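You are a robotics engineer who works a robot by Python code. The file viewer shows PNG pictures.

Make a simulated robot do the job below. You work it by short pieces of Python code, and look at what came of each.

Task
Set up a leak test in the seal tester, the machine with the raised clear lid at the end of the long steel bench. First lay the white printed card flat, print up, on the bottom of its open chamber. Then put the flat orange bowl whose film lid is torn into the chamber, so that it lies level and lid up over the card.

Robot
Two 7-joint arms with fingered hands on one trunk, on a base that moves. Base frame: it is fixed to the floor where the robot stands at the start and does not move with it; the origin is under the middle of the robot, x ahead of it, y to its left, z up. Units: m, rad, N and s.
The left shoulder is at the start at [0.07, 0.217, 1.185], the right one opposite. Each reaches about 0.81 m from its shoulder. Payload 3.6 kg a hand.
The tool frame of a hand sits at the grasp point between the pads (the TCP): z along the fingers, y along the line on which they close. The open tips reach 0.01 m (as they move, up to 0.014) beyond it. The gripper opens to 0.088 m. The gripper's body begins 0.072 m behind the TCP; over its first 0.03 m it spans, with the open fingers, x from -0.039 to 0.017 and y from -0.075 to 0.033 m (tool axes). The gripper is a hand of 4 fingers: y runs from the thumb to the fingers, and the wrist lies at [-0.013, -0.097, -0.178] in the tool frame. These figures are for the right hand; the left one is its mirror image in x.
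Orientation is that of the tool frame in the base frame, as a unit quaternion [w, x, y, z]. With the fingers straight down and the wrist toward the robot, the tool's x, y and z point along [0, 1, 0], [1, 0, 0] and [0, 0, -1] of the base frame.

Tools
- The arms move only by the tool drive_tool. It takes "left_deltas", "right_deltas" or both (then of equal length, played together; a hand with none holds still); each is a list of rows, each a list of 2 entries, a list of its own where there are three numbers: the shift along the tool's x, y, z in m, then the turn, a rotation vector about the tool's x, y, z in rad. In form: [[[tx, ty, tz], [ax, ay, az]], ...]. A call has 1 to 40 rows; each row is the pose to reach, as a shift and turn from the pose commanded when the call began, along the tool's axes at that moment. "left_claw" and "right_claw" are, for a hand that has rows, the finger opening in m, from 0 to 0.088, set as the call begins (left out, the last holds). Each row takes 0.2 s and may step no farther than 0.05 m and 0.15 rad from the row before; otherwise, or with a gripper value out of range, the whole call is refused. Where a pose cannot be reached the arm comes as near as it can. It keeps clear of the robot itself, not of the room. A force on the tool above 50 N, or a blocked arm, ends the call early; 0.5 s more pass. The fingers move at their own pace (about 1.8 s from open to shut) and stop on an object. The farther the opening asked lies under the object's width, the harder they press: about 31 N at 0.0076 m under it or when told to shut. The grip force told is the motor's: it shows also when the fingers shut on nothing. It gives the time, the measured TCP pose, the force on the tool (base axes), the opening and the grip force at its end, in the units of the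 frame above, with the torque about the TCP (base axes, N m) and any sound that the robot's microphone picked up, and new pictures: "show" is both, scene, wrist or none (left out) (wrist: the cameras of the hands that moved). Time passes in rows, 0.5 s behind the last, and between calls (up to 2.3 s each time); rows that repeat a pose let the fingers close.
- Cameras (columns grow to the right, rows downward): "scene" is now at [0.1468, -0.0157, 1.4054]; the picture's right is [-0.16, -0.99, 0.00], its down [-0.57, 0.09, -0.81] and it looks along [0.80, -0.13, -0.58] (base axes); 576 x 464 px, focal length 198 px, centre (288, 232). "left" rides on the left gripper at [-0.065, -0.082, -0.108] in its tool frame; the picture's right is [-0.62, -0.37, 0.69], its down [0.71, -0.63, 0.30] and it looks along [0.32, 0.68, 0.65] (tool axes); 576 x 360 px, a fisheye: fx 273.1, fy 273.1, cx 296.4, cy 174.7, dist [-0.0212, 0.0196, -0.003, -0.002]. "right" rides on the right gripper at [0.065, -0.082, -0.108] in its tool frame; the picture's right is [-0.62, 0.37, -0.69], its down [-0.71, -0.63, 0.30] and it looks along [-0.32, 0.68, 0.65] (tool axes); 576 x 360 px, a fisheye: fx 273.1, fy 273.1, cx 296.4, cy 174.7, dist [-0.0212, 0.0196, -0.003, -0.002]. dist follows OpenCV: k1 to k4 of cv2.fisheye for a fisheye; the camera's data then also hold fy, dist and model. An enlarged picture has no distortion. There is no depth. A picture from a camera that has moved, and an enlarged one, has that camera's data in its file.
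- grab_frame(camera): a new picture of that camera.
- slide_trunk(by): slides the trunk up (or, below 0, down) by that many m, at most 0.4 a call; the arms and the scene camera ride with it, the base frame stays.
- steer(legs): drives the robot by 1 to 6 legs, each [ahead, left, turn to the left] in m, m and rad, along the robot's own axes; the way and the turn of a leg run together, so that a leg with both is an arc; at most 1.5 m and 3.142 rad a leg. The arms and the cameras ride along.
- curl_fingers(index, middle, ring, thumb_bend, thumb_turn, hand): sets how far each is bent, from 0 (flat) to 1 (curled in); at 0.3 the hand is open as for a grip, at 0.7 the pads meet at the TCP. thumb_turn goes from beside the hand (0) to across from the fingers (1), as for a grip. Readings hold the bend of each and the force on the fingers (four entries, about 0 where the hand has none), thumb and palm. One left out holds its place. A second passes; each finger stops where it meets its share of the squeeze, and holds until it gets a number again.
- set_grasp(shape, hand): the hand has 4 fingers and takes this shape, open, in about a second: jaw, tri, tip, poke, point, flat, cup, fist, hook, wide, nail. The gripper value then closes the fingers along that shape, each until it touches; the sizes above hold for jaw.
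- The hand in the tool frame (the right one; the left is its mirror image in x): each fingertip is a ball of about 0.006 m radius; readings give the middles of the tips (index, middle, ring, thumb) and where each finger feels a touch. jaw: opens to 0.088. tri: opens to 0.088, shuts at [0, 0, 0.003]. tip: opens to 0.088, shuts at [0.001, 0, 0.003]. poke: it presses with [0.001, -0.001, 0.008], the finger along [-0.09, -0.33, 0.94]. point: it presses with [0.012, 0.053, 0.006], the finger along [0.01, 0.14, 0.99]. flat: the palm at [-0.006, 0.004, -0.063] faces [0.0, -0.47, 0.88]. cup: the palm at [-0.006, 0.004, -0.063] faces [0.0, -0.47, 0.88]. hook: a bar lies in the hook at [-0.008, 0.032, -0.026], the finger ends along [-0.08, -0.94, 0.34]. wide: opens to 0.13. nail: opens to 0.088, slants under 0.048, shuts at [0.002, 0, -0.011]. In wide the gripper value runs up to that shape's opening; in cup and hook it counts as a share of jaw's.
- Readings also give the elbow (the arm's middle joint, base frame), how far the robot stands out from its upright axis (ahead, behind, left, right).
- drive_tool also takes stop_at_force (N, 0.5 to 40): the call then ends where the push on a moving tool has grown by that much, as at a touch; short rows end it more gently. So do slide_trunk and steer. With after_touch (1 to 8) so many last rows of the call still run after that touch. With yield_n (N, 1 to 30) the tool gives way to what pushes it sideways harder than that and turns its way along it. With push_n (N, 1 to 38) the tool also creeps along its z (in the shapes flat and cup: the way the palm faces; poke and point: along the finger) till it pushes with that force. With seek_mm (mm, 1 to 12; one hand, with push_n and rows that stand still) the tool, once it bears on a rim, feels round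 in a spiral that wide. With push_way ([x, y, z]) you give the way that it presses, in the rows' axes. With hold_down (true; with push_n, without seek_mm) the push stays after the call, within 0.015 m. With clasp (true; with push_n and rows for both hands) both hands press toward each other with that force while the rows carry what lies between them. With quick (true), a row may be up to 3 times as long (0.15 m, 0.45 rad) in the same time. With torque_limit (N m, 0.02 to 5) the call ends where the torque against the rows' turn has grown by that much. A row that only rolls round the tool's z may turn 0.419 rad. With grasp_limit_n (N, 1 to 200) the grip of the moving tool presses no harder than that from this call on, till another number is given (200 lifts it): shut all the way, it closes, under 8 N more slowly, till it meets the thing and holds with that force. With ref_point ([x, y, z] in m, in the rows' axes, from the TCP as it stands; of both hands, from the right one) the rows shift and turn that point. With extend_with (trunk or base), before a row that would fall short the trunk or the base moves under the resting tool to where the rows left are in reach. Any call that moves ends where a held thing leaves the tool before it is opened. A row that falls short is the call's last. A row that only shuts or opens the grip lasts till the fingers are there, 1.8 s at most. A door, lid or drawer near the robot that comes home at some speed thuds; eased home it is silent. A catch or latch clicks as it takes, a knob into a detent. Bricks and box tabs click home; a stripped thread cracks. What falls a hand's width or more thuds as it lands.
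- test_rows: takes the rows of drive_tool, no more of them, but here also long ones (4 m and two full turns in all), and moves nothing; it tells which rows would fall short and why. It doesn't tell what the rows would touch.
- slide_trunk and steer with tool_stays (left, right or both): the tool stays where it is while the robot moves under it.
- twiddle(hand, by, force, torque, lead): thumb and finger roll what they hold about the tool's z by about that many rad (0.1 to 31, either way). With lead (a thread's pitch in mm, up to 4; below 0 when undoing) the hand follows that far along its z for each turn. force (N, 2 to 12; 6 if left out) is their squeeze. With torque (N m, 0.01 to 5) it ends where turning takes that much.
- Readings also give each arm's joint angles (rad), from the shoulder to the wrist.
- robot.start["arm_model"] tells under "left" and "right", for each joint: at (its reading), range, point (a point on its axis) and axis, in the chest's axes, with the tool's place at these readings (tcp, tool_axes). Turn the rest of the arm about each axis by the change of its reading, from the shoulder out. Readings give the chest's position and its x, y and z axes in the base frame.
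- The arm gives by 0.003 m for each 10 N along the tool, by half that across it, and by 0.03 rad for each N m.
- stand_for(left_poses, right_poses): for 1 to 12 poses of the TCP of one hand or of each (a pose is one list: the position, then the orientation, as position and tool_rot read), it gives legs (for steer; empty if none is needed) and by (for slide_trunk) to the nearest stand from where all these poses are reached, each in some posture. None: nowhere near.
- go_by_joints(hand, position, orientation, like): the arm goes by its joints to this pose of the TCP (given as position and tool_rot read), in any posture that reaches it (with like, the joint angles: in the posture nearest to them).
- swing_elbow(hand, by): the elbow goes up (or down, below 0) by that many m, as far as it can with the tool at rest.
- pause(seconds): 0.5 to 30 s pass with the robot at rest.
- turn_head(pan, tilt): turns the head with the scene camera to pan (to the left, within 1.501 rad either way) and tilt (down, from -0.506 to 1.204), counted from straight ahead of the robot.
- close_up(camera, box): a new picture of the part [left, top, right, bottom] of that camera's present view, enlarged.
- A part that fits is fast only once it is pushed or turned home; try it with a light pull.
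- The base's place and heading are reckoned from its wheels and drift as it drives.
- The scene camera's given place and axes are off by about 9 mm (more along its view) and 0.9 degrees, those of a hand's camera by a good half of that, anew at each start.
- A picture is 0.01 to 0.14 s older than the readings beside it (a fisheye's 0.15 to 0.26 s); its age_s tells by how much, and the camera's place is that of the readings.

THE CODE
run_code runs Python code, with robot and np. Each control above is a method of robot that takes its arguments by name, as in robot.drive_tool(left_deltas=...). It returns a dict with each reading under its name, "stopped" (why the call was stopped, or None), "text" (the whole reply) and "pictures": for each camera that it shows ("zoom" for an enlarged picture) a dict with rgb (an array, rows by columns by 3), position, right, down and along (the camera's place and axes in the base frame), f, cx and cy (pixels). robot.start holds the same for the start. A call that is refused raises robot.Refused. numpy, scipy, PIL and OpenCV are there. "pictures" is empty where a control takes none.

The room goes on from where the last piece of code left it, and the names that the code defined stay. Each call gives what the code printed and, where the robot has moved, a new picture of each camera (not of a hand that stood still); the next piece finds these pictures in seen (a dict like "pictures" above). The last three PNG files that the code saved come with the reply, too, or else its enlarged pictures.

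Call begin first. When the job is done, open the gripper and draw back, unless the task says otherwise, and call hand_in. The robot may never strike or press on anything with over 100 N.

Request:
begin()

```text
The code runs in /workdir/runs/start0.
time: 0.0
left_position: [0.4842, 0.0865, 1.1245]
left_tool_rot: [-0.001, 0.707, 0.707, 0.0]
left_wrist_force: [0.2, 0.2, 0.2]
left_moment: [0.02, 0.0, 0.01]
left_finger_gap: 0.0878
left_grip_force: 0.1
left_shape: jaw
left_bend: [0.3, 0.3, 0.3, 0.3, 0.97]
left_finger forces: [0.0, 0.0, 0.0, 0.0, 0.0, 0.0]
left_fingertips: [[-0.005, 0.0494, 0.0025], [0.0091, 0.0498, 0.0026], [0.0225, 0.0496, 0.0001], [0.0001, -0.0502, 0.0008]]
left_joint angles: [1.288, 0.641, -0.906, 2.073, 0.935, -1.88, 1.08]
left_elbow: [0.2993, 0.362, 1.1364]
right_position: [0.4321, -0.3693, 1.1961]
right_tool_rot: [0.001, 0.707, 0.707, 0.0]
right_wrist_force: [-1.0, -0.5, 0.3]
right_moment: [0.02, -0.03, 0.0]
right_finger_gap: 0.0874
right_grip_force: 0.2
right_shape: jaw
right_bend: [0.3, 0.3, 0.3, 0.3, 0.97]
right_finger forces: [0.1, 0.0, 0.0, 0.0, 0.1, 0.0]
right_fingertips: [[0.0054, 0.0484, 0.0016], [-0.0087, 0.0498, 0.0033], [-0.0235, 0.0498, -0.0005], [-0.0001, -0.0501, 0.001]]
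right_joint angles: [0.206, 1.513, 0.436, 2.042, -1.618, 1.59, -2.695]
right_elbow: [0.0973, -0.4957, 1.1853]
trunk travel left (down, up): [-0.675, 0.265]
robot x, y, heading: [0.0013, 0.0008, -0.001]
stands out: [0.547, 0.323, 0.439, 0.559]
chest position: [-0.0005, -0.0006, 1.1858]
chest axes: [[1.0, 0.0, 0.0001], [0.0, 1.0, 0.0], [-0.0001, 0.0, 1.0]]
head pan, tilt: [-0.161, 0.621]
at 0 s; pictures: scene, right, left
```

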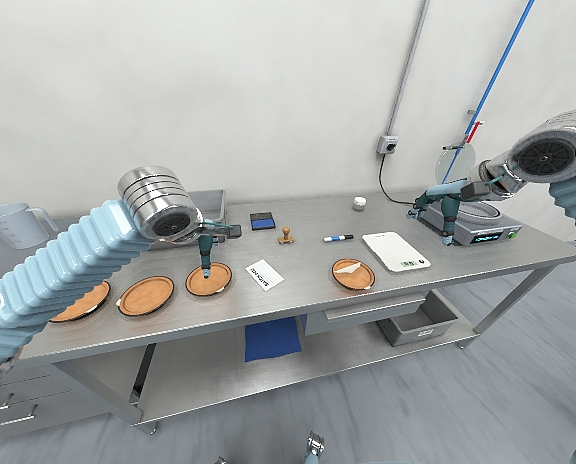

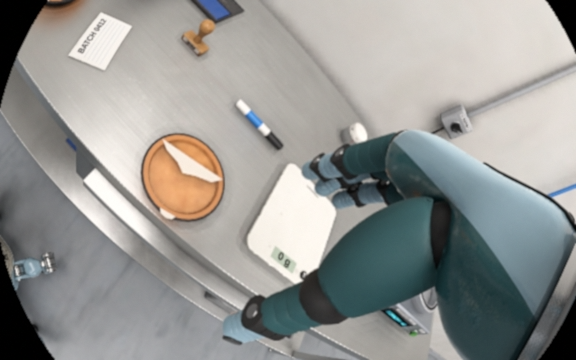

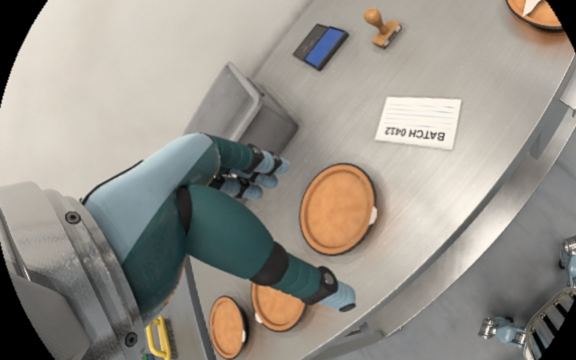

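```python
import numpy as np, cv2, json
from PIL import Image
print(robot.start.keys())
for k,v in robot.start['pictures'].items():
    print(k,{a:(b if a!='rgb' else b.shape) for a,b in v.items()})
print(robot.start['arm_model'])
a=robot.close_up(camera='scene',box=[230,200,430,330])
b=robot.close_up(camera='scene',box=[400,110,560,260])
c=robot.close_up(camera='scene',box=[40,230,240,340])
```

```text
dict_keys(['stopped', 'text', 'time', 'left_position', 'left_tool_rot', 'left_wrist_force', 'left_moment', 'left_finger_gap', 'left_grip_force', 'left_shape', 'left_bend', 'left_finger forces', 'left_fingertips', 'left_joint angles', 'left_elbow', 'right_position', 'right_tool_rot', 'right_wrist_force', 'right_moment', 'right_finger_gap', 'right_grip_force', 'right_shape', 'right_bend', 'right_finger forces', 'right_fingertips', 'right_joint angles', 'right_elbow', 'trunk travel left (down, up)', 'robot x, y, heading', 'stands out', 'chest position', 'chest axes', 'head pan, tilt', 'pictures', 'arm_model'])
scene {'position': array([ 0.1468, -0.0157,  1.4054]), 'right': array([-0.1602, -0.9871,  0.    ]), 'down': array([-0.575 ,  0.0933, -0.8128]), 'along': array([ 0.8023, -0.1303, -0.5825]), 'f': 198.3, 'cx': 288.0, 'cy': 232.0, 'age_s': 0.048, 'rgb': (464, 576, 3)}
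right {'position': array([ 0.351 , -0.3024,  1.3049]), 'right': array([ 0.3699, -0.6191,  0.6927]), 'down': array([-0.629 , -0.7156, -0.3037]), 'along': array([ 0.6837, -0.3233, -0.6541]), 'f': 273.1, 'cx': 296.4, 'cy': 174.7, 'fy': 273.1, 'dist': array([-0.0212,  0.0196, -0.003 , -0.002 ]), 'model': 'fisheye', 'age_s': 0.196, 'rgb': (360, 576, 3)}
left {'position': array([0.4023, 0.0216, 1.2339]), 'right': array([-0.3689, -0.6201, -0.6925]), 'down': array([-0.6299,  0.7146, -0.3043]), 'along': array([ 0.6835,  0.3239, -0.6542]), 'f': 273.1, 'cx': 296.4, 'cy': 174.7, 'fy': 273.1, 'dist': array([-0.0212,  0.0196, -0.003 , -0.002 ]), 'model': 'fisheye', 'age_s': 0.179, 'rgb': (360, 576, 3)}
{'left': {'at': [1.2884, 0.64123, -0.9053, 2.07415, 0.93585, -1.8792, 1.08106], 'range': [[-1.15192, 2.96706], [-0.40143, 2.56563], [-2.56563, 2.56563], [0.03491, 2.51327], [-2.86234, 2.86234], [-2.00713, 2.00713], [-3.00197, 3.00197]], 'point': [[0.0701, 0.1492, 0.0], [0.0701, 0.2172, 0.0], [0.1341, 0.2669, -0.0186], [0.3016, 0.3646, -0.0485], [0.3481, 0.2842, 0.0052], [0.3866, 0.0996, 0.1177], [0.4197, 0.0996, 0.0738]], 'axis': [[0.0, -1.0, 0.0], [0.2788, 0.0, 0.9604], [-0.7696, -0.5982, 0.2234], [0.1354, -0.4948, -0.8584], [-0.1754, 0.8407, -0.5123], [-0.7048, -0.4705, -0.5309], [-0.6017, 0.0001, 0.7987]], 'slides': [False, False, False, False, False, False, False], 'tcp': [0.4835, 0.087, -0.0602], 'tool_axes': [[0.0, 1.0, -0.0001], [1.0, 0.0, -0.0002], [-0.0002, -0.0001, -1.0]]}, 'right': {'at': [0.2063, 1.51407, 0.43651, 2.04221, -1.61757, 1.59052, -2.69531], 'range': [[-1.15192, 2.96706], [-0.40143, 2.56563], [-2.56563, 2.56563], [0.03491, 2.51327], [-2.86234, 2.86234], [-2.00713, 2.00713], [-3.00197, 3.00197]], 'point': [[0.0701, -0.1492, 0.0], [0.0701, -0.2172, 0.0], [0.071, -0.3002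, -0.0046], [0.0966, -0.4947, 0.002], [0.1807, -0.4763, 0.0662], [0.3361, -0.3814, 0.1889], [0.3692, -0.3814, 0.1449]], 'axis': [[0.0, -1.0, 0.0], [-0.9788, 0.0, -0.2047], [0.0116, -0.9984, -0.0556], [-0.599, -0.0514, 0.7991], [0.708, 0.4321, 0.5586], [-0.3455, 0.9018, -0.2595], [0.6018, 0.0007, -0.7987]], 'slides': [False, False, False, False, False, False, False], 'tcp': [0.4329, -0.3687, 0.011], 'tool_axes': [[-0.0009, 1.0, 0.0003], [1.0, 0.0009, -0.0001], [-0.0001, 0.0003, -1.0]]}}
at 0 s; pictures: 002_zoom.png, 003_zoom.png, 004_zoom.png
```

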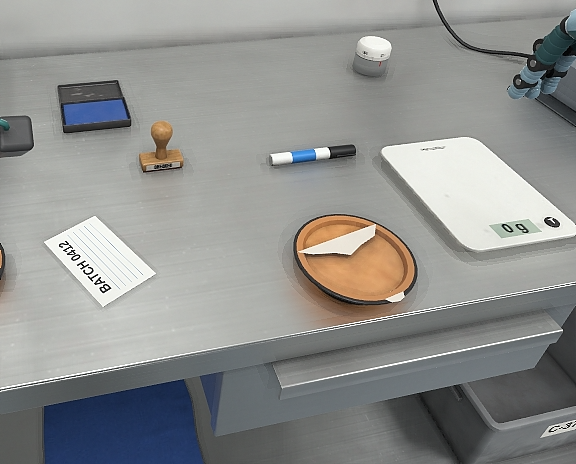

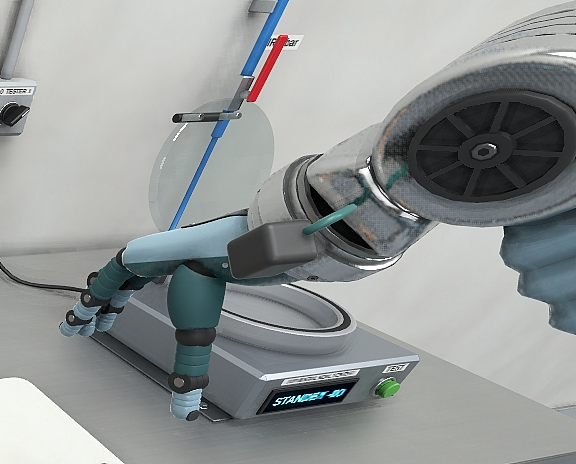

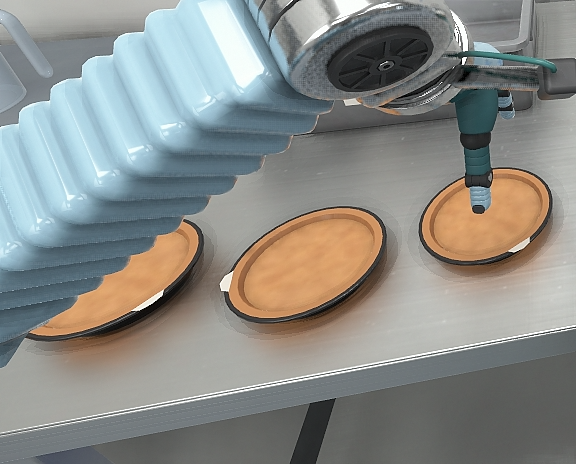

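```python
from scipy.spatial.transform import Rotation as Rot
def ray(p,u,v):
    x=(u-p['cx'])/p['f']; y=(v-p['cy'])/p.get('fy',p['f'])
    if p.get('model')=='fisheye':
        td=np.hypot(x,y); k=p['dist']; th=td
        for _ in range(20):
            g=th*(1+k[0]*th**2+k[1]*th**4+k[2]*th**6+k[3]*th**8)-td
            dg=1+3*k[0]*th**2+5*k[1]*th**4+7*k[2]*th**6+9*k[3]*th**8
            th-=g/dg
        s=np.sin(th)/td if td>1e-9 else 1
        d=np.array([x*s,y*s,np.cos(th)])
    else:
        d=np.array([x,y,1.]); d/=np.linalg.norm(d)
    D=d[0]*np.array(p['right'])+d[1]*np.array(p['down'])+d[2]*np.array(p['along'])
    return np.array(p['position'],float),D/np.linalg.norm(D)
def proj(p,X):
    d=np.array(X)-np.array(p['position'])
    c=np.array([d@p['right'],d@p['down'],d@p['along']])
    if p.get('model')=='fisheye':
        r=np.hypot(c[0],c[1]); th=np.arctan2(r,c[2]); k=p['dist']
        td=th*(1+k[0]*th**2+k[1]*th**4+k[2]*th**6+k[3]*th**8)
        return np.array([p['cx']+p['f']*td*c[0]/r,p['cy']+p['fy']*td*c[1]/r])
    return np.array([p['cx']+p['f']*c[0]/c[2],p['cy']+p.get('fy',p['f'])*c[1]/c[2]])
def onz(p,u,v,z):
    o,d=ray(p,u,v); return o+d*(z-o[2])/d[2]
def tri(obs):
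    A=np.zeros((3,3));b=np.zeros(3);rs=[]
    for p,u,v in obs:
        o,d=ray(p,u,v);M=np.eye(3)-np.outer(d,d);A+=M;b+=M@o;rs.append((o,M))
    X=np.linalg.solve(A,b)
    return X,[np.linalg.norm(M@(X-o)) for o,M in rs]
np.set_printoptions(precision=4,suppress=True)
def zoom(cam,box):
    return robot.close_up(camera=cam,box=[int(x) for x in box])['pictures']['zoom']
def save(p,name):
    Image.fromarray(p['rgb'] if isinstance(p,dict) else p).save(name)
zs=zoom('scene',[235,248,295,296]); zr=zoom('right',[50,5,154,70]); zl=zoom('left',[360,85,480,160])
for z in (zs,zr,zl): print({a:(b if a!='rgb' else b.shape) for a,b in z.items()})
```

```text
{'position': array([ 0.1468, -0.0157,  1.4054]), 'right': array([-0.1602, -0.9871,  0.    ]), 'down': array([-0.575 ,  0.0933, -0.8128]), 'along': array([ 0.8023, -0.1303, -0.5825]), 'f': 1903.9, 'cx': 508.8, 'cy': -152.0, 'age_s': 0.048, 'rgb': (464, 576, 3)}
{'position': array([ 0.351 , -0.3024,  1.3049]), 'right': array([ 0.3699, -0.6191,  0.6927]), 'down': array([-0.629 , -0.7156, -0.3037]), 'along': array([ 0.6837, -0.3233, -0.6541]), 'f': 567.3, 'cx': 924.0, 'cy': 734.2, 'age_s': 0.196, 'rgb': (576, 576, 3)}
{'position': array([0.4023, 0.0216, 1.2339]), 'right': array([-0.3689, -0.6201, -0.6925]), 'down': array([-0.6299,  0.7146, -0.3043]), 'along': array([ 0.6835,  0.3239, -0.6542]), 'f': 953.5, 'cx': -227.0, 'cy': 510.3, 'age_s': 0.179, 'rgb': (576, 576, 3)}
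at 0 s; pictures: 005_zoom.png, 006_zoom.png, 007_zoom.png
```

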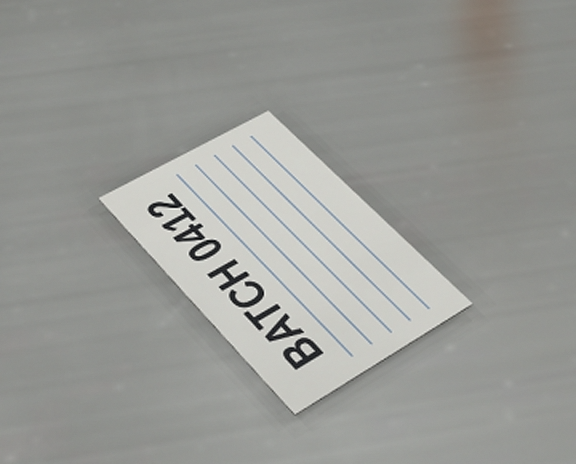

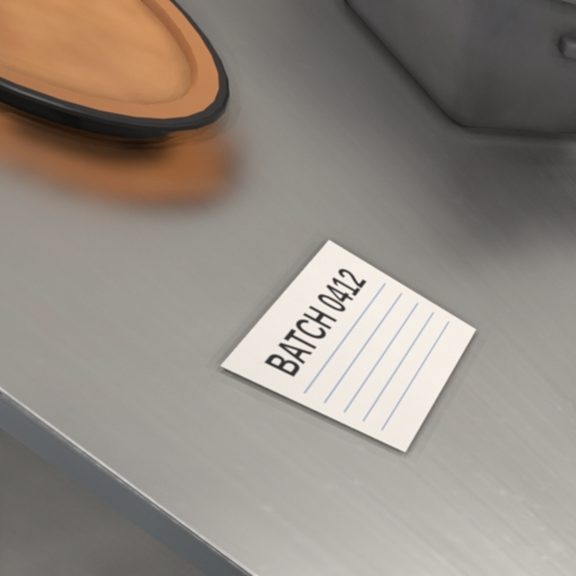

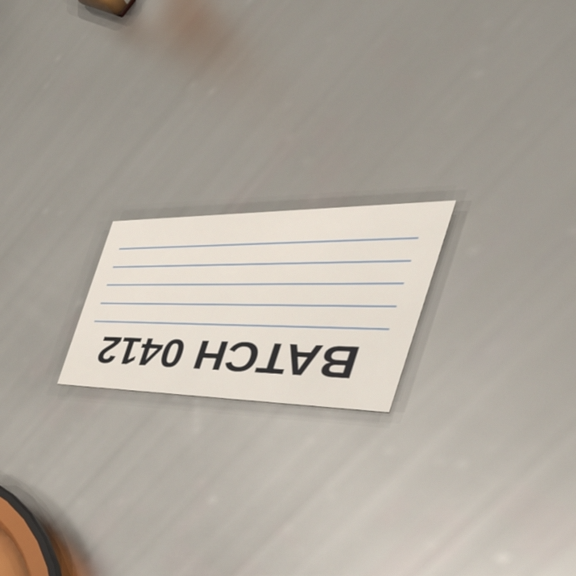

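```python
cs={'B':[(zs,295,414),(zr,221,366),(zl,389,412)],'2':[(zs,99,198),(zr,329,240),(zl,57,383)],'2l':[(zs,268,111),(zr,477,329),(zl,113,221)],'Bl':[(zs,472,303),(zr,405,452),(zl,456,200)]}
C={}
for k,o in cs.items():
    C[k],e=tri(o); print(k,C[k],np.round(e,4), tri(o[1:])[0])
print(np.linalg.norm(C['B']-C['2']),np.linalg.norm(C['B']-C['Bl']),np.linalg.norm(C['2l']-C['2']),np.linalg.norm(C['Bl']-C['2l']))
bs=zoom('scene',[324,250,384,298]); br=zoom('right',[130,120,240,230]); bl=zoom('left',[290,150,390,265])
```

```text
B [ 0.5537 -0.018   0.8954] [0.0085 0.005  0.0116] [ 0.5514 -0.0242  0.9049]
2 [0.6635 0.0468 0.8956] [0.009  0.0025 0.0108] [0.6578 0.0386 0.9074]
2l [ 0.7047 -0.0182  0.8932] [0.0106 0.0012 0.0108] [ 0.6996 -0.0247  0.9041]
Bl [ 0.5938 -0.0832  0.8936] [0.0099 0.0042 0.0118] [ 0.5914 -0.0886  0.9026]
0.12746888228552994 0.07656336440521021 0.0769269023730486 0.128451699637503
at 0 s; pictures: 008_zoom.png, 009_zoom.png, 010_zoom.png
```

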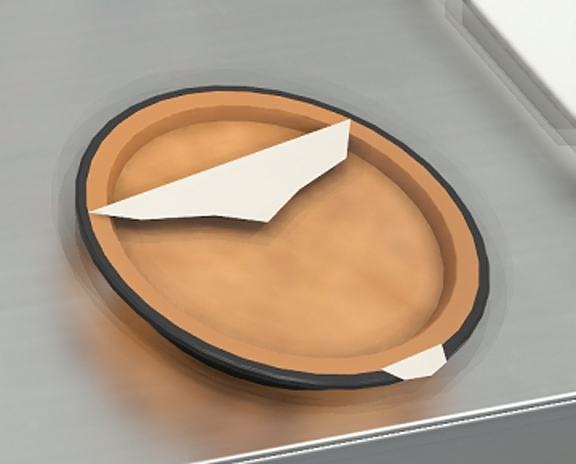

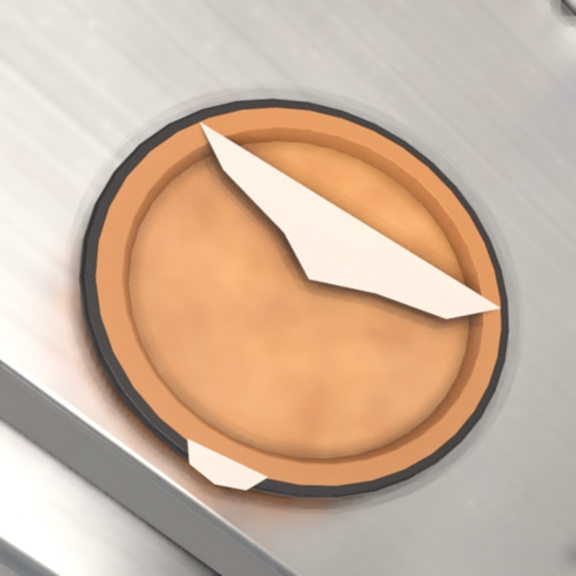

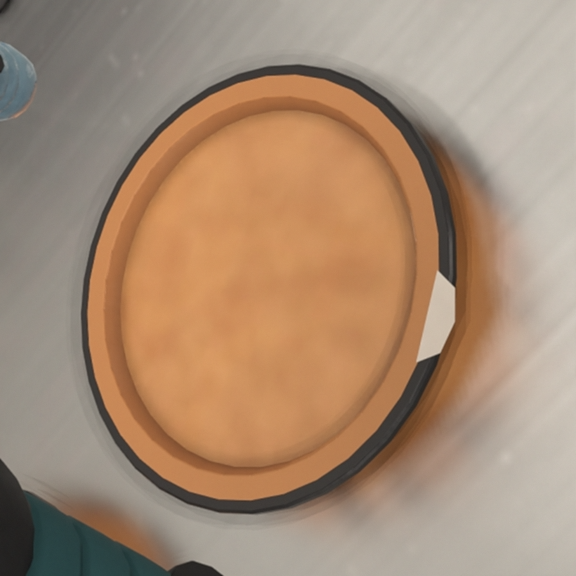

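```python
S0=robot.start['pictures']['scene']
for uv in [(0,364),(160,337),(300,307),(450,278),(576,254)]:
    print(uv,onz(S0,*uv,0.9))
for nm,uv in {'tester fl':(467,245),'tester fr':(520,236),'scale1':(390,272),'scale2':(431,265),'scale3':(363,236),'stamp':(286,243),'bowl':(353,274)}.items(): print(nm,onz(S0,*uv,0.9))
print(tri([(bs,89,212),(br,200,122)]),tri([(bs,351,119),(br,501,308)]),tri([(bs,269,222),(br,309,279)]),tri([(bs,381,369),(br,187,439)]),tri([(bs,442,344),(br,267,479)]))
r=robot.turn_head(pan=-0.9,tilt=0.55)
```

```text
(0, 364) [0.4402 0.5985 0.9   ]
(160, 337) [0.4468 0.2619 0.9   ]
(300, 307) [ 0.4734 -0.1036  0.9   ]
(450, 278) [ 0.4995 -0.6155  0.9   ]
(576, 254) [ 0.5269 -1.1829  0.9   ]
tester fl [ 0.6396 -0.8227  0.9   ]
tester fr [ 0.6559 -1.0986  0.9   ]
scale1 [ 0.5557 -0.435   0.9   ]
scale2 [ 0.563  -0.5977  0.9   ]
scale3 [ 0.7629 -0.4391  0.9   ]
stamp [ 0.7685 -0.1084  0.9   ]
bowl [ 0.5674 -0.3064  0.9   ]
(array([ 0.6005, -0.2525,  0.8818]), [np.float64(0.002081818839483204), np.float64(0.002081818839483124)]) (array([ 0.6577, -0.3901,  0.8517]), [np.float64(0.002757072306884126), np.float64(0.002757072306883982)]) (array([ 0.5897, -0.3205,  0.8745]), [np.float64(0.0036761839887564187), np.float64(0.003676183988756308)]) (array([ 0.5141, -0.3296,  0.8788]), [np.float64(0.007125570301151422), np.float64(0.007125570301151459)]) (array([ 0.5242, -0.3593,  0.8731]), [np.float64(0.007830688311064357), np.float64(0.00783068831106455)])
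at 1 s; pictures: scene
```

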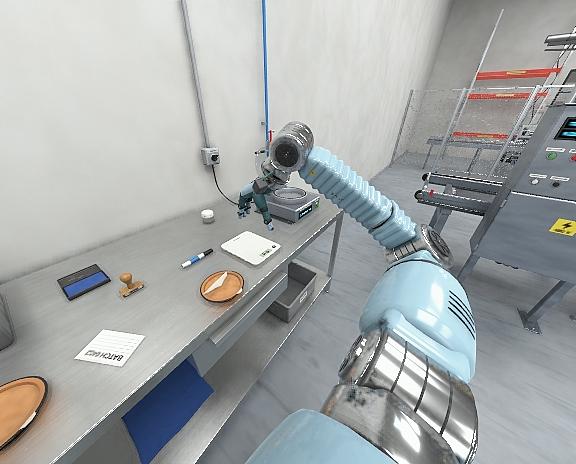

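```python
S1=r['pictures']['scene']
r=robot.turn_head(pan=-1.5,tilt=0.75); S2=r['pictures']['scene']; save(S2,'a.png')
r=robot.turn_head(pan=0.8,tilt=0.7); S3=r['pictures']['scene']; save(S3,'b.png')
r=robot.turn_head(pan=0,tilt=1.1); S4=r['pictures']['scene']
for s in (S1,S2,S3,S4): print({a:b for a,b in s.items() if a!='rgb'})
```

```text
{'position': array([ 0.1127, -0.0789,  1.4124]), 'right': array([-0.7827, -0.6223,  0.    ]), 'down': array([-0.3261,  0.4101, -0.8518]), 'along': array([ 0.5301, -0.6667, -0.5239]), 'f': 198.3, 'cx': 288.0, 'cy': 232.0, 'age_s': 0.042}
{'position': array([ 0.0568, -0.092 ,  1.3931]), 'right': array([-0.9973, -0.0728,  0.    ]), 'down': array([-0.0497,  0.6806, -0.731 ]), 'along': array([ 0.0532, -0.729 , -0.6824]), 'f': 198.3, 'cx': 288.0, 'cy': 232.0, 'age_s': 0.047}
{'position': array([0.1161, 0.0677, 1.3978]), 'right': array([ 0.7158, -0.6983,  0.    ]), 'down': array([-0.4502, -0.4615, -0.7644]), 'along': array([ 0.5338,  0.5472, -0.6447]), 'f': 198.3, 'cx': 288.0, 'cy': 232.0, 'age_s': 0.019}
{'position': array([0.1192, 0.0001, 1.3648]), 'right': array([ 0.0009, -1.    ,  0.    ]), 'down': array([-0.8903, -0.0008, -0.4554]), 'along': array([ 0.4554,  0.0003, -0.8903]), 'f': 198.3, 'cx': 288.0, 'cy': 232.0, 'age_s': 0.02}
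at 7 s; pictures: scene, a.png, b.png
```

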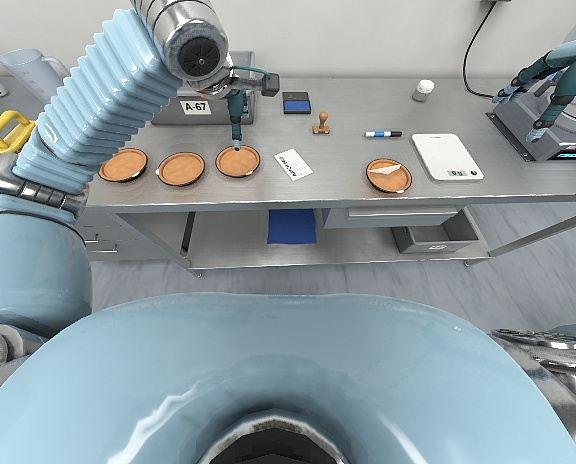

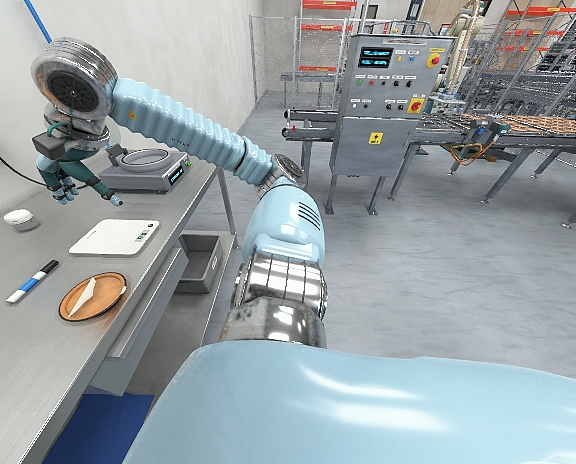

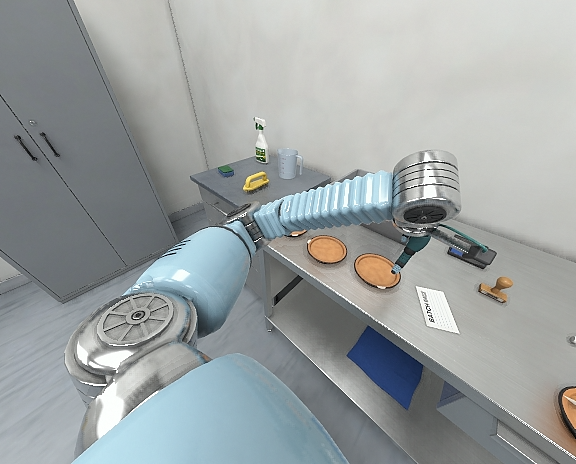

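```python
for uv in [(372,214),(331,208),(392,198),(237,249)]: print(uv,onz(S2,*uv,0))
for uv in [(100,207),(288,202),(576,194)]: print(uv,onz(S4,*uv,0.9))
for uv in [(190,268),(490,257)]: print(uv,onz(S4,*uv,0.2))
last=r
def q2R(q): return Rot.from_quat([q[1],q[2],q[3],q[0]]).as_matrix()
def R2q(R):
    q=Rot.from_matrix(R).as_quat(); return [float(q[3]),float(q[0]),float(q[1]),float(q[2])]
def pose(h,r=None):
    r=r or last
    return np.array(r[h+'_position'],float),q2R(r[h+'_tool_rot'])
def upd(r,quiet=False,hands=('left','right')):
    global last
    last=r
    if not quiet:
        print('t',r['time'],'stopped',r['stopped'],'base',r['robot x, y, heading'],'chest z',r['chest position'][2])
        for h in hands:
            print(' ',h,r[h+'_position'],r[h+'_tool_rot'],'F',r[h+'_wrist_force'],'gap',r[h+'_finger_gap'],'grip',r[h+'_grip_force'],'ff',r[h+'_finger forces'])
    return r
def mkrows(h,wps,step=0.03,astep=0.12,start=None):
    p0,R0=start if start is not None else pose(h)
    rows=[];pp,Rp=p0,R0
    for p,R in wps:
        p=np.array(p,float); R=Rp if R is None else R
        rv=Rot.from_matrix(Rp.T@R).as_rotvec()
        n=max(1,int(np.ceil(max(np.linalg.norm(p-pp)/step,np.linalg.norm(rv)/astep))))
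        for i in range(1,n+1):
            pi=pp+(p-pp)*i/n; Ri=Rp@Rot.from_rotvec(rv*i/n).as_matrix()
            rows.append([(R0.T@(pi-p0)).tolist(),Rot.from_matrix(R0.T@Ri).as_rotvec().tolist()])
        pp,Rp=p,R
    return rows
def move(h,wps,step=0.03,astep=0.12,claw=None,hold=0,quiet=False,**kw):
    rows=mkrows(h,wps,step,astep); rows+= [rows[-1]]*hold
    a={h+'_deltas':rows}
    if claw is not None: a[h+'_claw']=claw
    return upd(robot.drive_tool(**a,**kw),quiet,(h,))
def test(h,wps,step=0.04,astep=0.14):
    r=robot.test_rows(**{h+'_deltas':mkrows(h,wps,step,astep)}); print(r['text']); return r
RD=np.array([[0,1,0],[1,0,0],[0,0,-1.]]).T
def Rz(a): return Rot.from_euler('z',a,degrees=True).as_matrix()
def Ry(a): return Rot.from_euler('y',a,degrees=True).as_matrix()
def Rx(a): return Rot.from_euler('x',a,degrees=True).as_matrix()
print(r['text'])
```

```text
(372, 214) [-0.768 -1.95   0.   ]
(331, 208) [-0.3116 -2.0322  0.    ]
(392, 198) [-1.0969 -2.3024  0.    ]
(237, 249) [ 0.6279 -1.311   0.    ]
(100, 207) [0.4355 0.5294 0.9   ]
(288, 202) [0.4531 0.0003 0.9   ]
(576, 194) [ 0.4823 -0.8403  0.9   ]
(190, 268) [0.4704 0.5919 0.2   ]
(490, 257) [ 0.5421 -1.2517  0.2   ]
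time: 7.0
left_position: [0.4843, 0.0866, 1.1244]
left_tool_rot: [-0.001, 0.707, 0.707, 0.0]
left_wrist_force: [-0.3, 0.2, 1.0]
left_moment: [0.0, -0.01, -0.01]
left_finger_gap: 0.0878
left_grip_force: 0.1
left_shape: jaw
left_bend: [0.3, 0.3, 0.3, 0.3, 0.97]
left_finger forces: [0.0, 0.0, 0.0, 0.0, 0.0, 0.1]
left_fingertips: [[-0.005, 0.0494, 0.0025], [0.0091, 0.0498, 0.0026], [0.0225, 0.0496, 0.0001], [0.0001, -0.0502, 0.0008]]
left_joint angles: [1.288, 0.641, -0.906, 2.073, 0.935, -1.88, 1.08]
left_elbow: [0.2993, 0.362, 1.1364]
right_position: [0.4323, -0.3692, 1.196]
right_tool_rot: [0.001, 0.707, 0.707, 0.0]
right_wrist_force: [-0.8, -0.7, -0.1]
right_moment: [0.02, 0.04, 0.01]
right_finger_gap: 0.0874
right_grip_force: 0.1
right_shape: jaw
right_bend: [0.3, 0.3, 0.3, 0.3, 0.97]
right_finger forces: [0.0, 0.0, 0.1, 0.1, 0.1, 0.0]
right_fingertips: [[0.0054, 0.0484, 0.0016], [-0.0087, 0.0498, 0.0033], [-0.0235, 0.0498, -0.0005], [-0.0001, -0.0501, 0.001]]
right_joint angles: [0.206, 1.513, 0.436, 2.042, -1.618, 1.59, -2.695]
right_elbow: [0.0973, -0.4957, 1.1853]
trunk travel left (down, up): [-0.675, 0.265]
robot x, y, heading: [0.0013, 0.0008, -0.001]
stands out: [0.547, 0.323, 0.439, 0.559]
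chest position: [-0.0003, -0.0005, 1.1858]
chest axes: [[1.0, 0.0, -0.0001], [0.0, 1.0, 0.0], [0.0001, 0.0, 1.0]]
head pan, tilt: [0.0, 1.098]
at 7 s; pictures: none, as the robot has not moved
```

```python
robot.turn_head(pan=-0.15,tilt=0.65)
r=upd(robot.steer(legs=[[0,-0.78,0]]))
T1=r['pictures']['scene']
```

```text
t 19.1 stopped None base [-0.0093, -0.7742, -0.01] chest z 1.184
  left [0.4794, -0.6877, 1.125] [0.001, 0.711, 0.704, -0.001] F [-0.3, 0.6, 0.2] gap 0.0878 grip 0.1 ff [0.0, 0.1, 0.1, 0.0, 0.1, 0.1]
  right [0.4241, -1.1433, 1.1962] [0.0, 0.711, 0.703, 0.0] F [-0.7, -0.6, 0.4] gap 0.0874 grip 0.0 ff [0.0, 0.0, 0.1, 0.0, 0.0, 0.1]
at 19 s; pictures: scene, right, left
```

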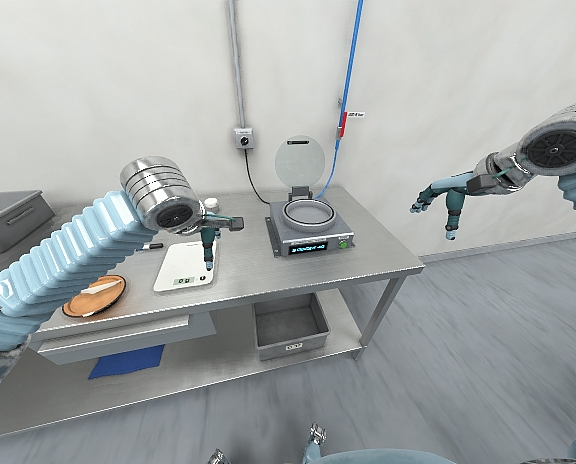

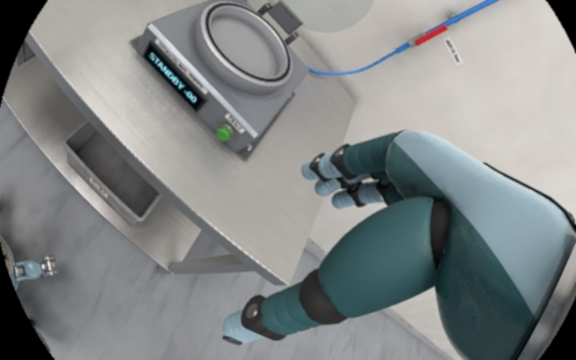

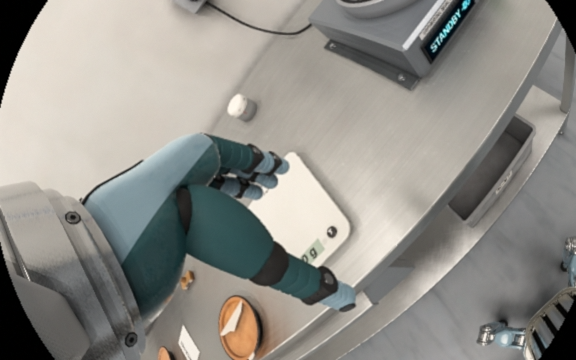

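```python
ts=zoom('scene',[260,180,360,260]); tr_=zoom('right',[130,0,330,165]); ts2=zoom('scene',[240,125,400,255])
```

```text
at 19 s; pictures: 020_zoom.png, 021_zoom.png, 022_zoom.png
```

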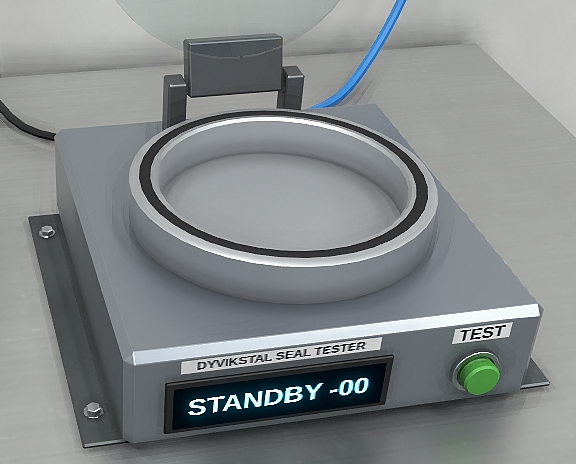

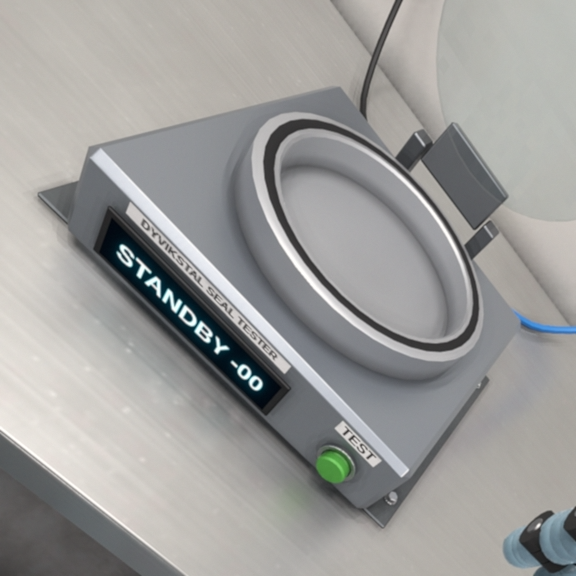

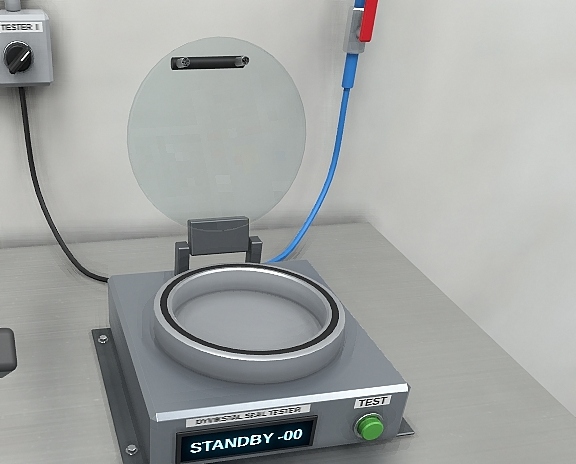

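```python
V0=zoom('right',[130,0,330,165])
print(tri([(ts,479,377),(tr_,332,466)]),tri([(ts,93,410),(tr_,75,205)]), tri([(ts,133,351),(tr_,98,149)]),tri([(ts,538,303),(tr_,409,471)]))
r=move('right',[([0.56,-1.03,1.20],RD)],show='wrist')
W1=r['pictures']['right']
```

```text
(array([ 0.7065, -1.1033,  0.8754]), [np.float64(0.002500054606579946), np.float64(0.0025000546065800295)]) (array([ 0.7029, -0.8323,  0.8793]), [np.float64(0.0037882054317140796), np.float64(0.003788205431713856)]) (array([ 0.673 , -0.854 ,  0.9606]), [np.float64(0.003066818794527347), np.float64(0.003066818794527475)]) (array([ 0.739 , -1.1535,  0.9122]), [np.float64(0.004001018664077162), np.float64(0.004001018664077288)])
t 21.3 stopped None base [-0.0092, -0.7742, -0.01] chest z 1.1847
  right [0.563, -1.0308, 1.1996] [-0.001, 0.708, 0.706, 0.001] F [-0.2, 0.4, 0.3] gap 0.0876 grip 0.1 ff [0.0, 0.0, 0.0, 0.1, 0.0, 0.0]
at 21 s; pictures: scene, right, 023_zoom.png
```

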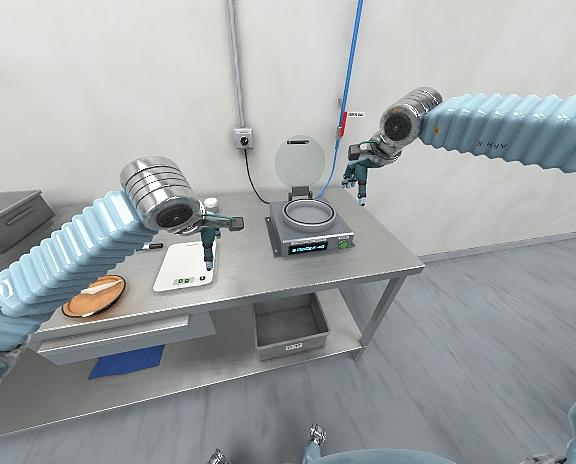

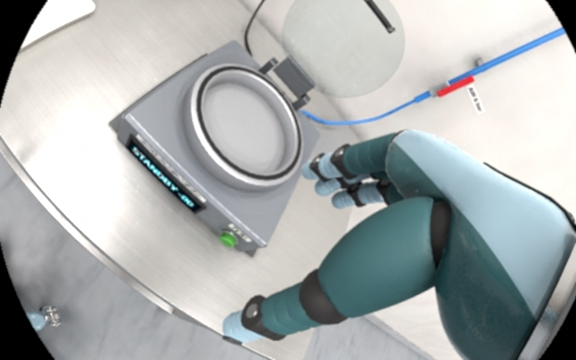

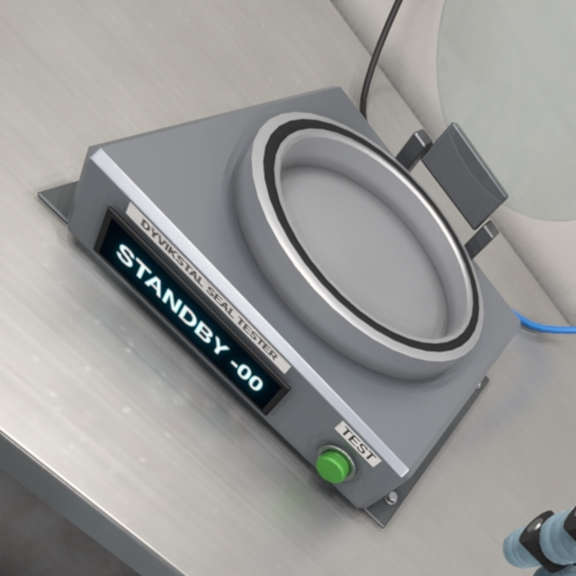

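```python
def zoomat(cam,X,half,base=None):
    p=base or robot.grab_frame(camera=cam)['pictures'][cam]
    u,v=proj(p,X); H,W=p['rgb'].shape[:2]
    box=[max(0,u-half),max(0,v-half),min(W,u+half),min(H,v+half)]
    return zoom(cam,box)
TC=np.array([0.74,-0.96,0.97])
V1=zoomat('right',TC,115)
r=move('right',[([0.62,-1.10,1.15],Rz(45)@RD)],hold=2)
V2=zoomat('right',TC,130)
r=move('right',[([0.60,-0.98,1.17],Rz(10)@Ry(12)@RD)],hold=2)
V3=zoomat('right',TC,130)
```

```text
t 23.1 stopped None base [-0.0093, -0.7743, -0.01] chest z 1.1838
  right [0.5834, -1.0587, 1.1797] [0.0, 0.589, 0.808, 0.0] F [0.4, 0.8, 0.0] gap 0.0876 grip 0.0 ff [0.1, 0.0, 0.0, 0.0, 0.0, 0.0]
t 24.3 stopped None base [-0.0093, -0.7743, -0.008] chest z 1.1841
  right [0.599, -0.979, 1.1697] [-0.068, 0.64, 0.761, -0.079] F [0.5, 0.4, 0.2] gap 0.0876 grip 0.1 ff [0.0, 0.1, 0.1, 0.0, 0.0, 0.0]
at 24 s; pictures: scene, right, 027_zoom.png, 030_zoom.png, 033_zoom.png
```

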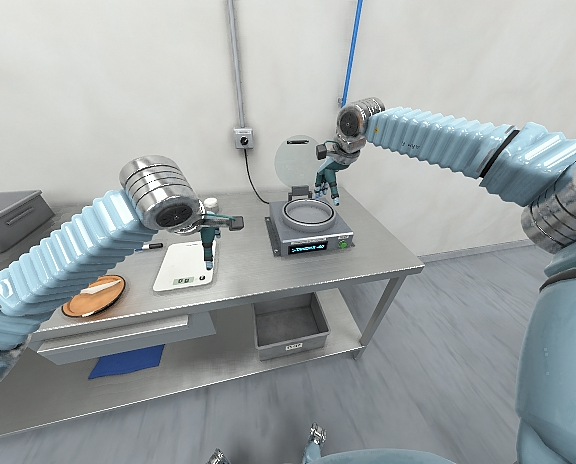

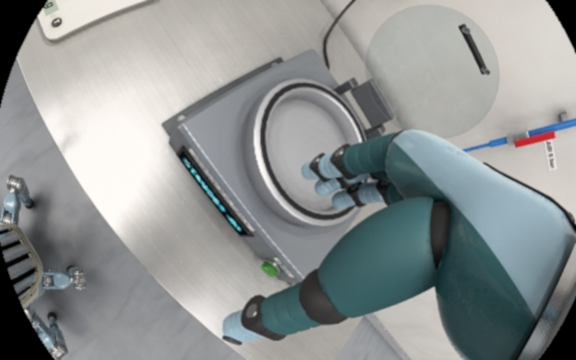

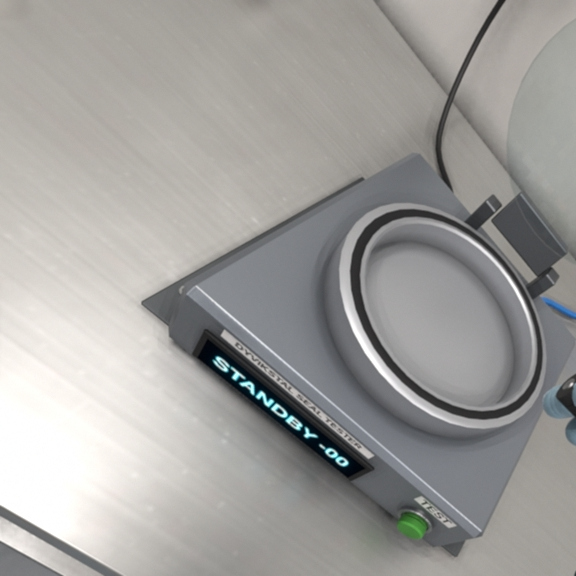

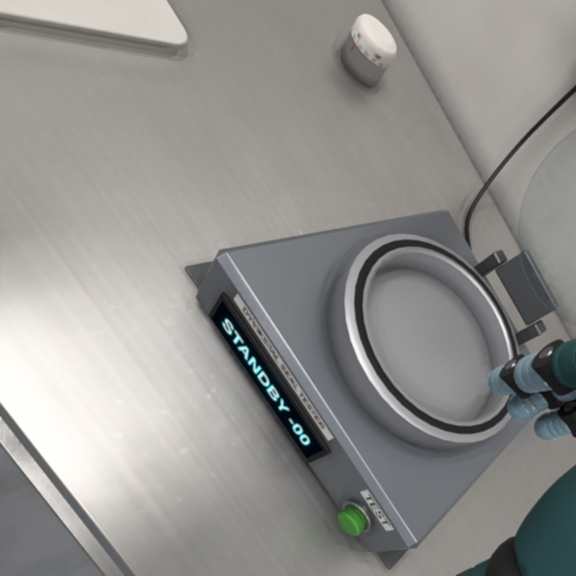

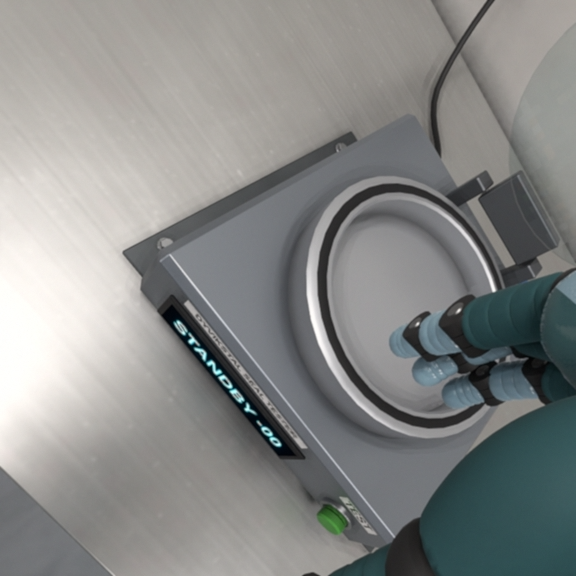

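```python
P={'FL':[(V0,37,193),(V1,141,301),(V2,184,267),(V3,122,251),(ts,83,449)],
'FR':[(V0,383,528),(V1,457,557),(V2,389,569),(ts,550,383)],
'RLt':[(V0,340,86),(V1,418,153),(V2,446,210),(V3,412,114),(ts,57,129)],
'RL':[(V1,363,177),(V3,351,131),(ts,29,216)],
'TFL':[(V0,100,148),(V1,197,285),(V2,228,251),(V3,170,255),(ts,133,351)],
'TFR':[(V0,409,471),(V1,483,532),(V2,418,541),(ts,538,303)]}
for k,o in P.items():
    X,e=tri(o[:-1]); print(k,X,np.round(e,4), 'scene resid px',proj(ts,X)-o[-1][1:], onz(ts,*o[-1][1:],X[2])-X)
from scipy.optimize import least_squares
ring={0:[(270,150),(275,205),(305,260),(360,320),(435,347),(474,320),(468,265),(420,195),(350,132),(300,125)],
1:[(356,270),(372,228),(410,212),(470,232),(525,295),(541,360),(520,405),(480,414),(420,390),(370,330)],
2:[(359,300),(372,258),(410,243),(460,265),(500,315),(490,423),(460,429),(410,405),(372,355)],
3:[(322,280),(335,222),(385,187),(440,205),(485,260),(440,422),(390,410),(345,365)]}
Vs=[V0,V1,V2,V3]
def darkpts(p,seed):
    el=cv2.fitEllipse(np.array(seed,np.float32)); g=cv2.GaussianBlur(p['rgb'].astype(np.float32).mean(2),(0,0),1.0)
    (cx,cy),(a,b),an=el; an=np.radians(an); out=[]
    from scipy.ndimage import map_coordinates
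    for t in np.linspace(0,2*np.pi,72,endpoint=False):
        d=np.array([[np.cos(an),-np.sin(an)],[np.sin(an),np.cos(an)]])@np.array([a/2*np.cos(t),b/2*np.sin(t)])
        n=d/np.linalg.norm(d); s=np.arange(-9,9.1,0.5); pts=np.array([cx,cy])+d+np.outer(s,n)
        v=map_coordinates(g,[pts[:,1],pts[:,0]],order=1)
        if v.min()<95 and v[0]>120 and v[-1]>120:
            w=np.clip(v.min()+35-v,0,None); out.append((pts*w[:,None]).sum(0)/w.sum())
    return np.array(out)
RP=[darkpts(Vs[i],ring[i]) for i in range(4)]
print([len(x) for x in RP])
def res(x):
    o=[]
    for p,pts in zip(Vs,RP):
        for u,v in pts: o.append(np.linalg.norm(onz(p,u,v,x[2])[:2]-x[:2])-x[3])
    return o
s=least_squares(res,[0.75,-0.96,1.0,0.1],loss='soft_l1',f_scale=0.001); print(s.x,np.std(s.fun))
```

```text
FL [ 0.6592 -0.8397  0.9056] [0.0031 0.0013 0.0031 0.0026] scene resid px [ 30.4165 -18.874 ] [-0.0135  0.0206  0.    ]
FR [ 0.6698 -1.1689  0.9161] [0.0016 0.0014 0.0019] scene resid px [ 52.5159 -30.3533] [-0.0231  0.0475  0.    ]
RLt [ 0.9452 -0.8556  0.9844] [0.002  0.0015 0.0036 0.0033] scene resid px [ 27.3316 -25.0992] [-0.0369  0.0247  0.    ]
RL [ 0.9428 -0.827   0.9065] [0.0024 0.0024] scene resid px [ 24.7378 -22.5335] [-0.0305  0.0224  0.    ]
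TFL [ 0.6562 -0.871   0.9856] [0.0034 0.0011 0.0021 0.0026] scene resid px [ 30.8049 -22.7563] [-0.0177  0.0207  0.    ]
TFR [ 0.6651 -1.1394  0.9917] [0.002  0.0011 0.0017] scene resid px [ 51.9557 -34.6164] [-0.0282  0.0465  0.    ]
[69, 53, 42, 48]
[ 0.7938 -0.9976  1.02    0.0964] 0.0021617696741916955
at 24 s; pictures: none, as the robot has not moved
```

```python
CAL={'scene':np.zeros(6),'right':np.zeros(6),'left':np.zeros(6)}
def corr(p,c):
    A=np.array([p['right'],p['down'],p['along']]).T
    U,_,Vt=np.linalg.svd(A);A=U@Vt
    B=A@Rot.from_rotvec(c[:3]).as_matrix()
    q=dict(p); q['right'],q['down'],q['along']=B.T; q['position']=np.array(p['position'])+A@c[3:]
    return q
camof={id(zs):'scene',id(zr):'right',id(zl):'left',id(ts):'scene',id(bs):'scene',id(br):'right'}
for v in Vs: camof[id(v)]='right'
OBS={**{'t'+k:v for k,v in P.items()},**{'c'+k:v for k,v in cs.items()},
 'b1':[(bs,89,212),(br,200,122)],'b2':[(bs,351,119),(br,501,308)],'b3':[(bs,269,222),(br,309,279)],'b4':[(bs,381,369),(br,187,439)],'b5':[(bs,442,344),(br,267,479)]}
def BA(OBS,extra=None,verbose=True):
    keys=list(OBS); X0=np.concatenate([tri(OBS[k])[0] for k in keys])
    views=list({id(o[0]):o[0] for k in keys for o in OBS[k]}.values()); vi={id(v):i for i,v in enumerate(views)}
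    nv=len(views)
    def f(x):
        cal={'scene':x[0:6],'right':x[6:12],'left':x[12:18]}; dv=x[18:18+6*nv].reshape(-1,6); X=x[18+6*nv:].reshape(-1,3); o=[]
        cv=[corr(v,cal[camof[id(v)]]+dv[i]) for i,v in enumerate(views)]
        for k,Xk in zip(keys,X):
            for p,u,v in OBS[k]: o+=list((proj(cv[vi[id(p)]],Xk)-[u,v])/1.5)
        o+=list(x[0:3]/0.012)+list(x[3:6]/np.array([.006,.006,.012]))
        for j in (6,12): o+=list(x[j:j+3]/0.007)+list(x[j+3:j+6]/np.array([.004,.004,.007]))
        o+=list((dv/np.array([.002]*3+[.0006]*3)).ravel())
        if extra: o+=extra(dict(zip(keys,X)))
        return np.array(o)
    s=least_squares(f,np.r_[np.zeros(18+6*nv),X0],loss='soft_l1')
    X=dict(zip(keys,s.x[18+6*nv:].reshape(-1,3)))
    if verbose:
        print('cost',s.cost); print(s.x[:18].reshape(3,6))
        for k in keys: print(k,X[k])
    return s,X
def ex(X):
    z=X['cB'][2]
    return [(X[k][2]-z)/0.0005 for k in ('c2','c2l','cBl')]+[(X[k][2]-z-0.003)/0.002 for k in ('tFL','tFR','tRL')]+[(X['tTFL'][2]-X[k][2])/0.001 for k in('tTFR','tRLt')]+[(X['b1'][2]-X[k][2])/0.001 for k in('b2','b4','b5')]
s,X=BA(OBS,ex)
print(np.round(s.fun[:100],1))
```

```text
cost 13.83752784532136
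[[ 0.0133  0.025  -0.0137  0.0001 -0.0072 -0.0113]
 [ 0.0029  0.0024  0.0046 -0.0012 -0.0031  0.0144]
 [ 0.0038  0.0017  0.0051  0.0022  0.0007 -0.005 ]]
tFL [ 0.6698 -0.841   0.9018]
tFR [ 0.6853 -1.1705  0.9032]
tRLt [ 0.9547 -0.8566  0.9799]
tRL [ 0.9496 -0.8289  0.9034]
tTFL [ 0.6669 -0.872   0.9803]
tTFR [ 0.6796 -1.1405  0.9802]
cB [ 0.5568 -0.0288  0.9   ]
c2 [0.6666 0.0354 0.9   ]
c2l [ 0.7053 -0.0301  0.8999]
cBl [ 0.5954 -0.0943  0.9001]
b1 [ 0.5801 -0.2605  0.9274]
b2 [ 0.6112 -0.3757  0.9273]
b3 [ 0.5639 -0.3202  0.9302]
b4 [ 0.4997 -0.33    0.9275]
b5 [ 0.5061 -0.3552  0.9274]
[ 0.2  0.2 -0.1  0.7 -0.  -0.5 -0.4 -0.  -0.1 -0.9 -0.3  0.1 -0.5 -0.1
  1.   0.1  0.1 -0.  -1.1 -0.3  0.5 -0.5  0.9 -0.7  0.1  0.2  1.1  0.4
  0.4 -0.1 -0.1  0.3 -0.3  0.2  1.1  0.2 -0.1  0.4 -0.7  0.2 -0.1 -1.
 -0.3  0.2 -0.  -0.  -0.8 -0.3  0.4  0.5  0.1 -0.2  0.1  0.1  0.1 -0.3
  0.   0.1 -0.   0.2  0.1 -0.2 -0.  -0.2 -0.1 -0.2 -0.6  0.3 -0.1 -0.3
 -0.1  0.   0.5  0.1  0.1  0.4  0.2  0.1  0.  -0.2 -0.1 -0.4 -0.2  0.3
 -0.2 -0.2 -0.1  0.3 -0.1  0.1  0.1 -0.   0.2  0.3  0.1 -0.4  1.1  2.1
 -1.1  0. ]
at 24 s; pictures: none, as the robot has not moved
```

```python
CAL={'scene':s.x[0:6].copy(),'right':s.x[6:12].copy(),'left':s.x[12:18].copy()}
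def cc(p,cam): return corr(p,CAL[cam])
Vc=[cc(v,'right') for v in Vs]; tsc=cc(ts,'scene')
RPs=darkpts(ts,[(146,175),(180,130),(280,113),(380,138),(422,190),(400,230),(310,254),(200,232)])
def res(x):
    o=[]
    for p,pts in zip(Vc+[tsc],RP+[RPs]):
        for u,v in pts: o.append(np.linalg.norm(onz(p,u,v,x[2])[:2]-x[:2])-x[3])
    return o
s2=least_squares(res,[0.75,-0.96,1.0,0.1],loss='soft_l1',f_scale=0.001); print(s2.x,np.std(s2.fun)); RING=s2.x
def circ(c,r,z,n=90): return [np.array([c[0]+r*np.cos(t),c[1]+r*np.sin(t),z]) for t in np.linspace(0,2*np.pi,n)]
def draw(p,curves,sc=2):
    im=cv2.resize(p['rgb'],None,fx=sc,fy=sc,interpolation=cv2.INTER_CUBIC).copy()
    cols=[(255,0,0),(0,200,0),(0,0,255),(255,255,0),(255,0,255),(0,255,255)]
    for i,cv_ in enumerate(curves):
        for X in cv_:
            u,v=(proj(p,X)+0.5)*sc-0.5
            if abs(u)<5000 and abs(v)<5000: cv2.circle(im,(int(round(u)),int(round(v))),1,cols[i%6],-1)
    return im
cur=[circ(RING,0.087,RING[2]),circ(RING,0.087,0.982),circ(RING,0.105,RING[2]),circ(RING,0.105,0.980)]
save(draw(Vc[1],cur),'a.png'); save(draw(tsc,cur),'b.png')
def fitc(pts):
    pts=np.array(pts); s=least_squares(lambda x:np.linalg.norm(pts[:,:2]-x[:2],axis=1)-x[2],[*pts[:,:2].mean(0),0.07]); return s.x,np.std(s.fun)
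brc=cc(br,'right'); bsc=cc(bs,'scene')
print(fitc([onz(brc,u,v,0.927) for u,v in [(84,270),(105,195),(170,126),(275,99),(370,120),(460,185),(508,300),(480,400),(400,478),(330,496)]]))
print(fitc([onz(brc,u,v,0.927) for u,v in [(128,280),(150,200),(290,127),(420,190),(484,310),(440,405),(320,458),(200,410)]]))
print(fitc([onz(bsc,u,v,0.927) for u,v in [(78,190),(120,115),(220,86),(330,104),(440,180),(489,275),(470,340),(300,381),(150,305)]]))
```

```text
[ 0.8058 -0.9987  1.0125  0.0967] 0.001094413654050808
(array([ 0.5673, -0.3255,  0.0699]), np.float64(0.0011169894250260997))
(array([ 0.5669, -0.3253,  0.0582]), np.float64(0.0011617604207067194))
(array([ 0.5657, -0.3259,  0.0696]), np.float64(0.0013209155872292756))
at 24 s; pictures: a.png, b.png
```

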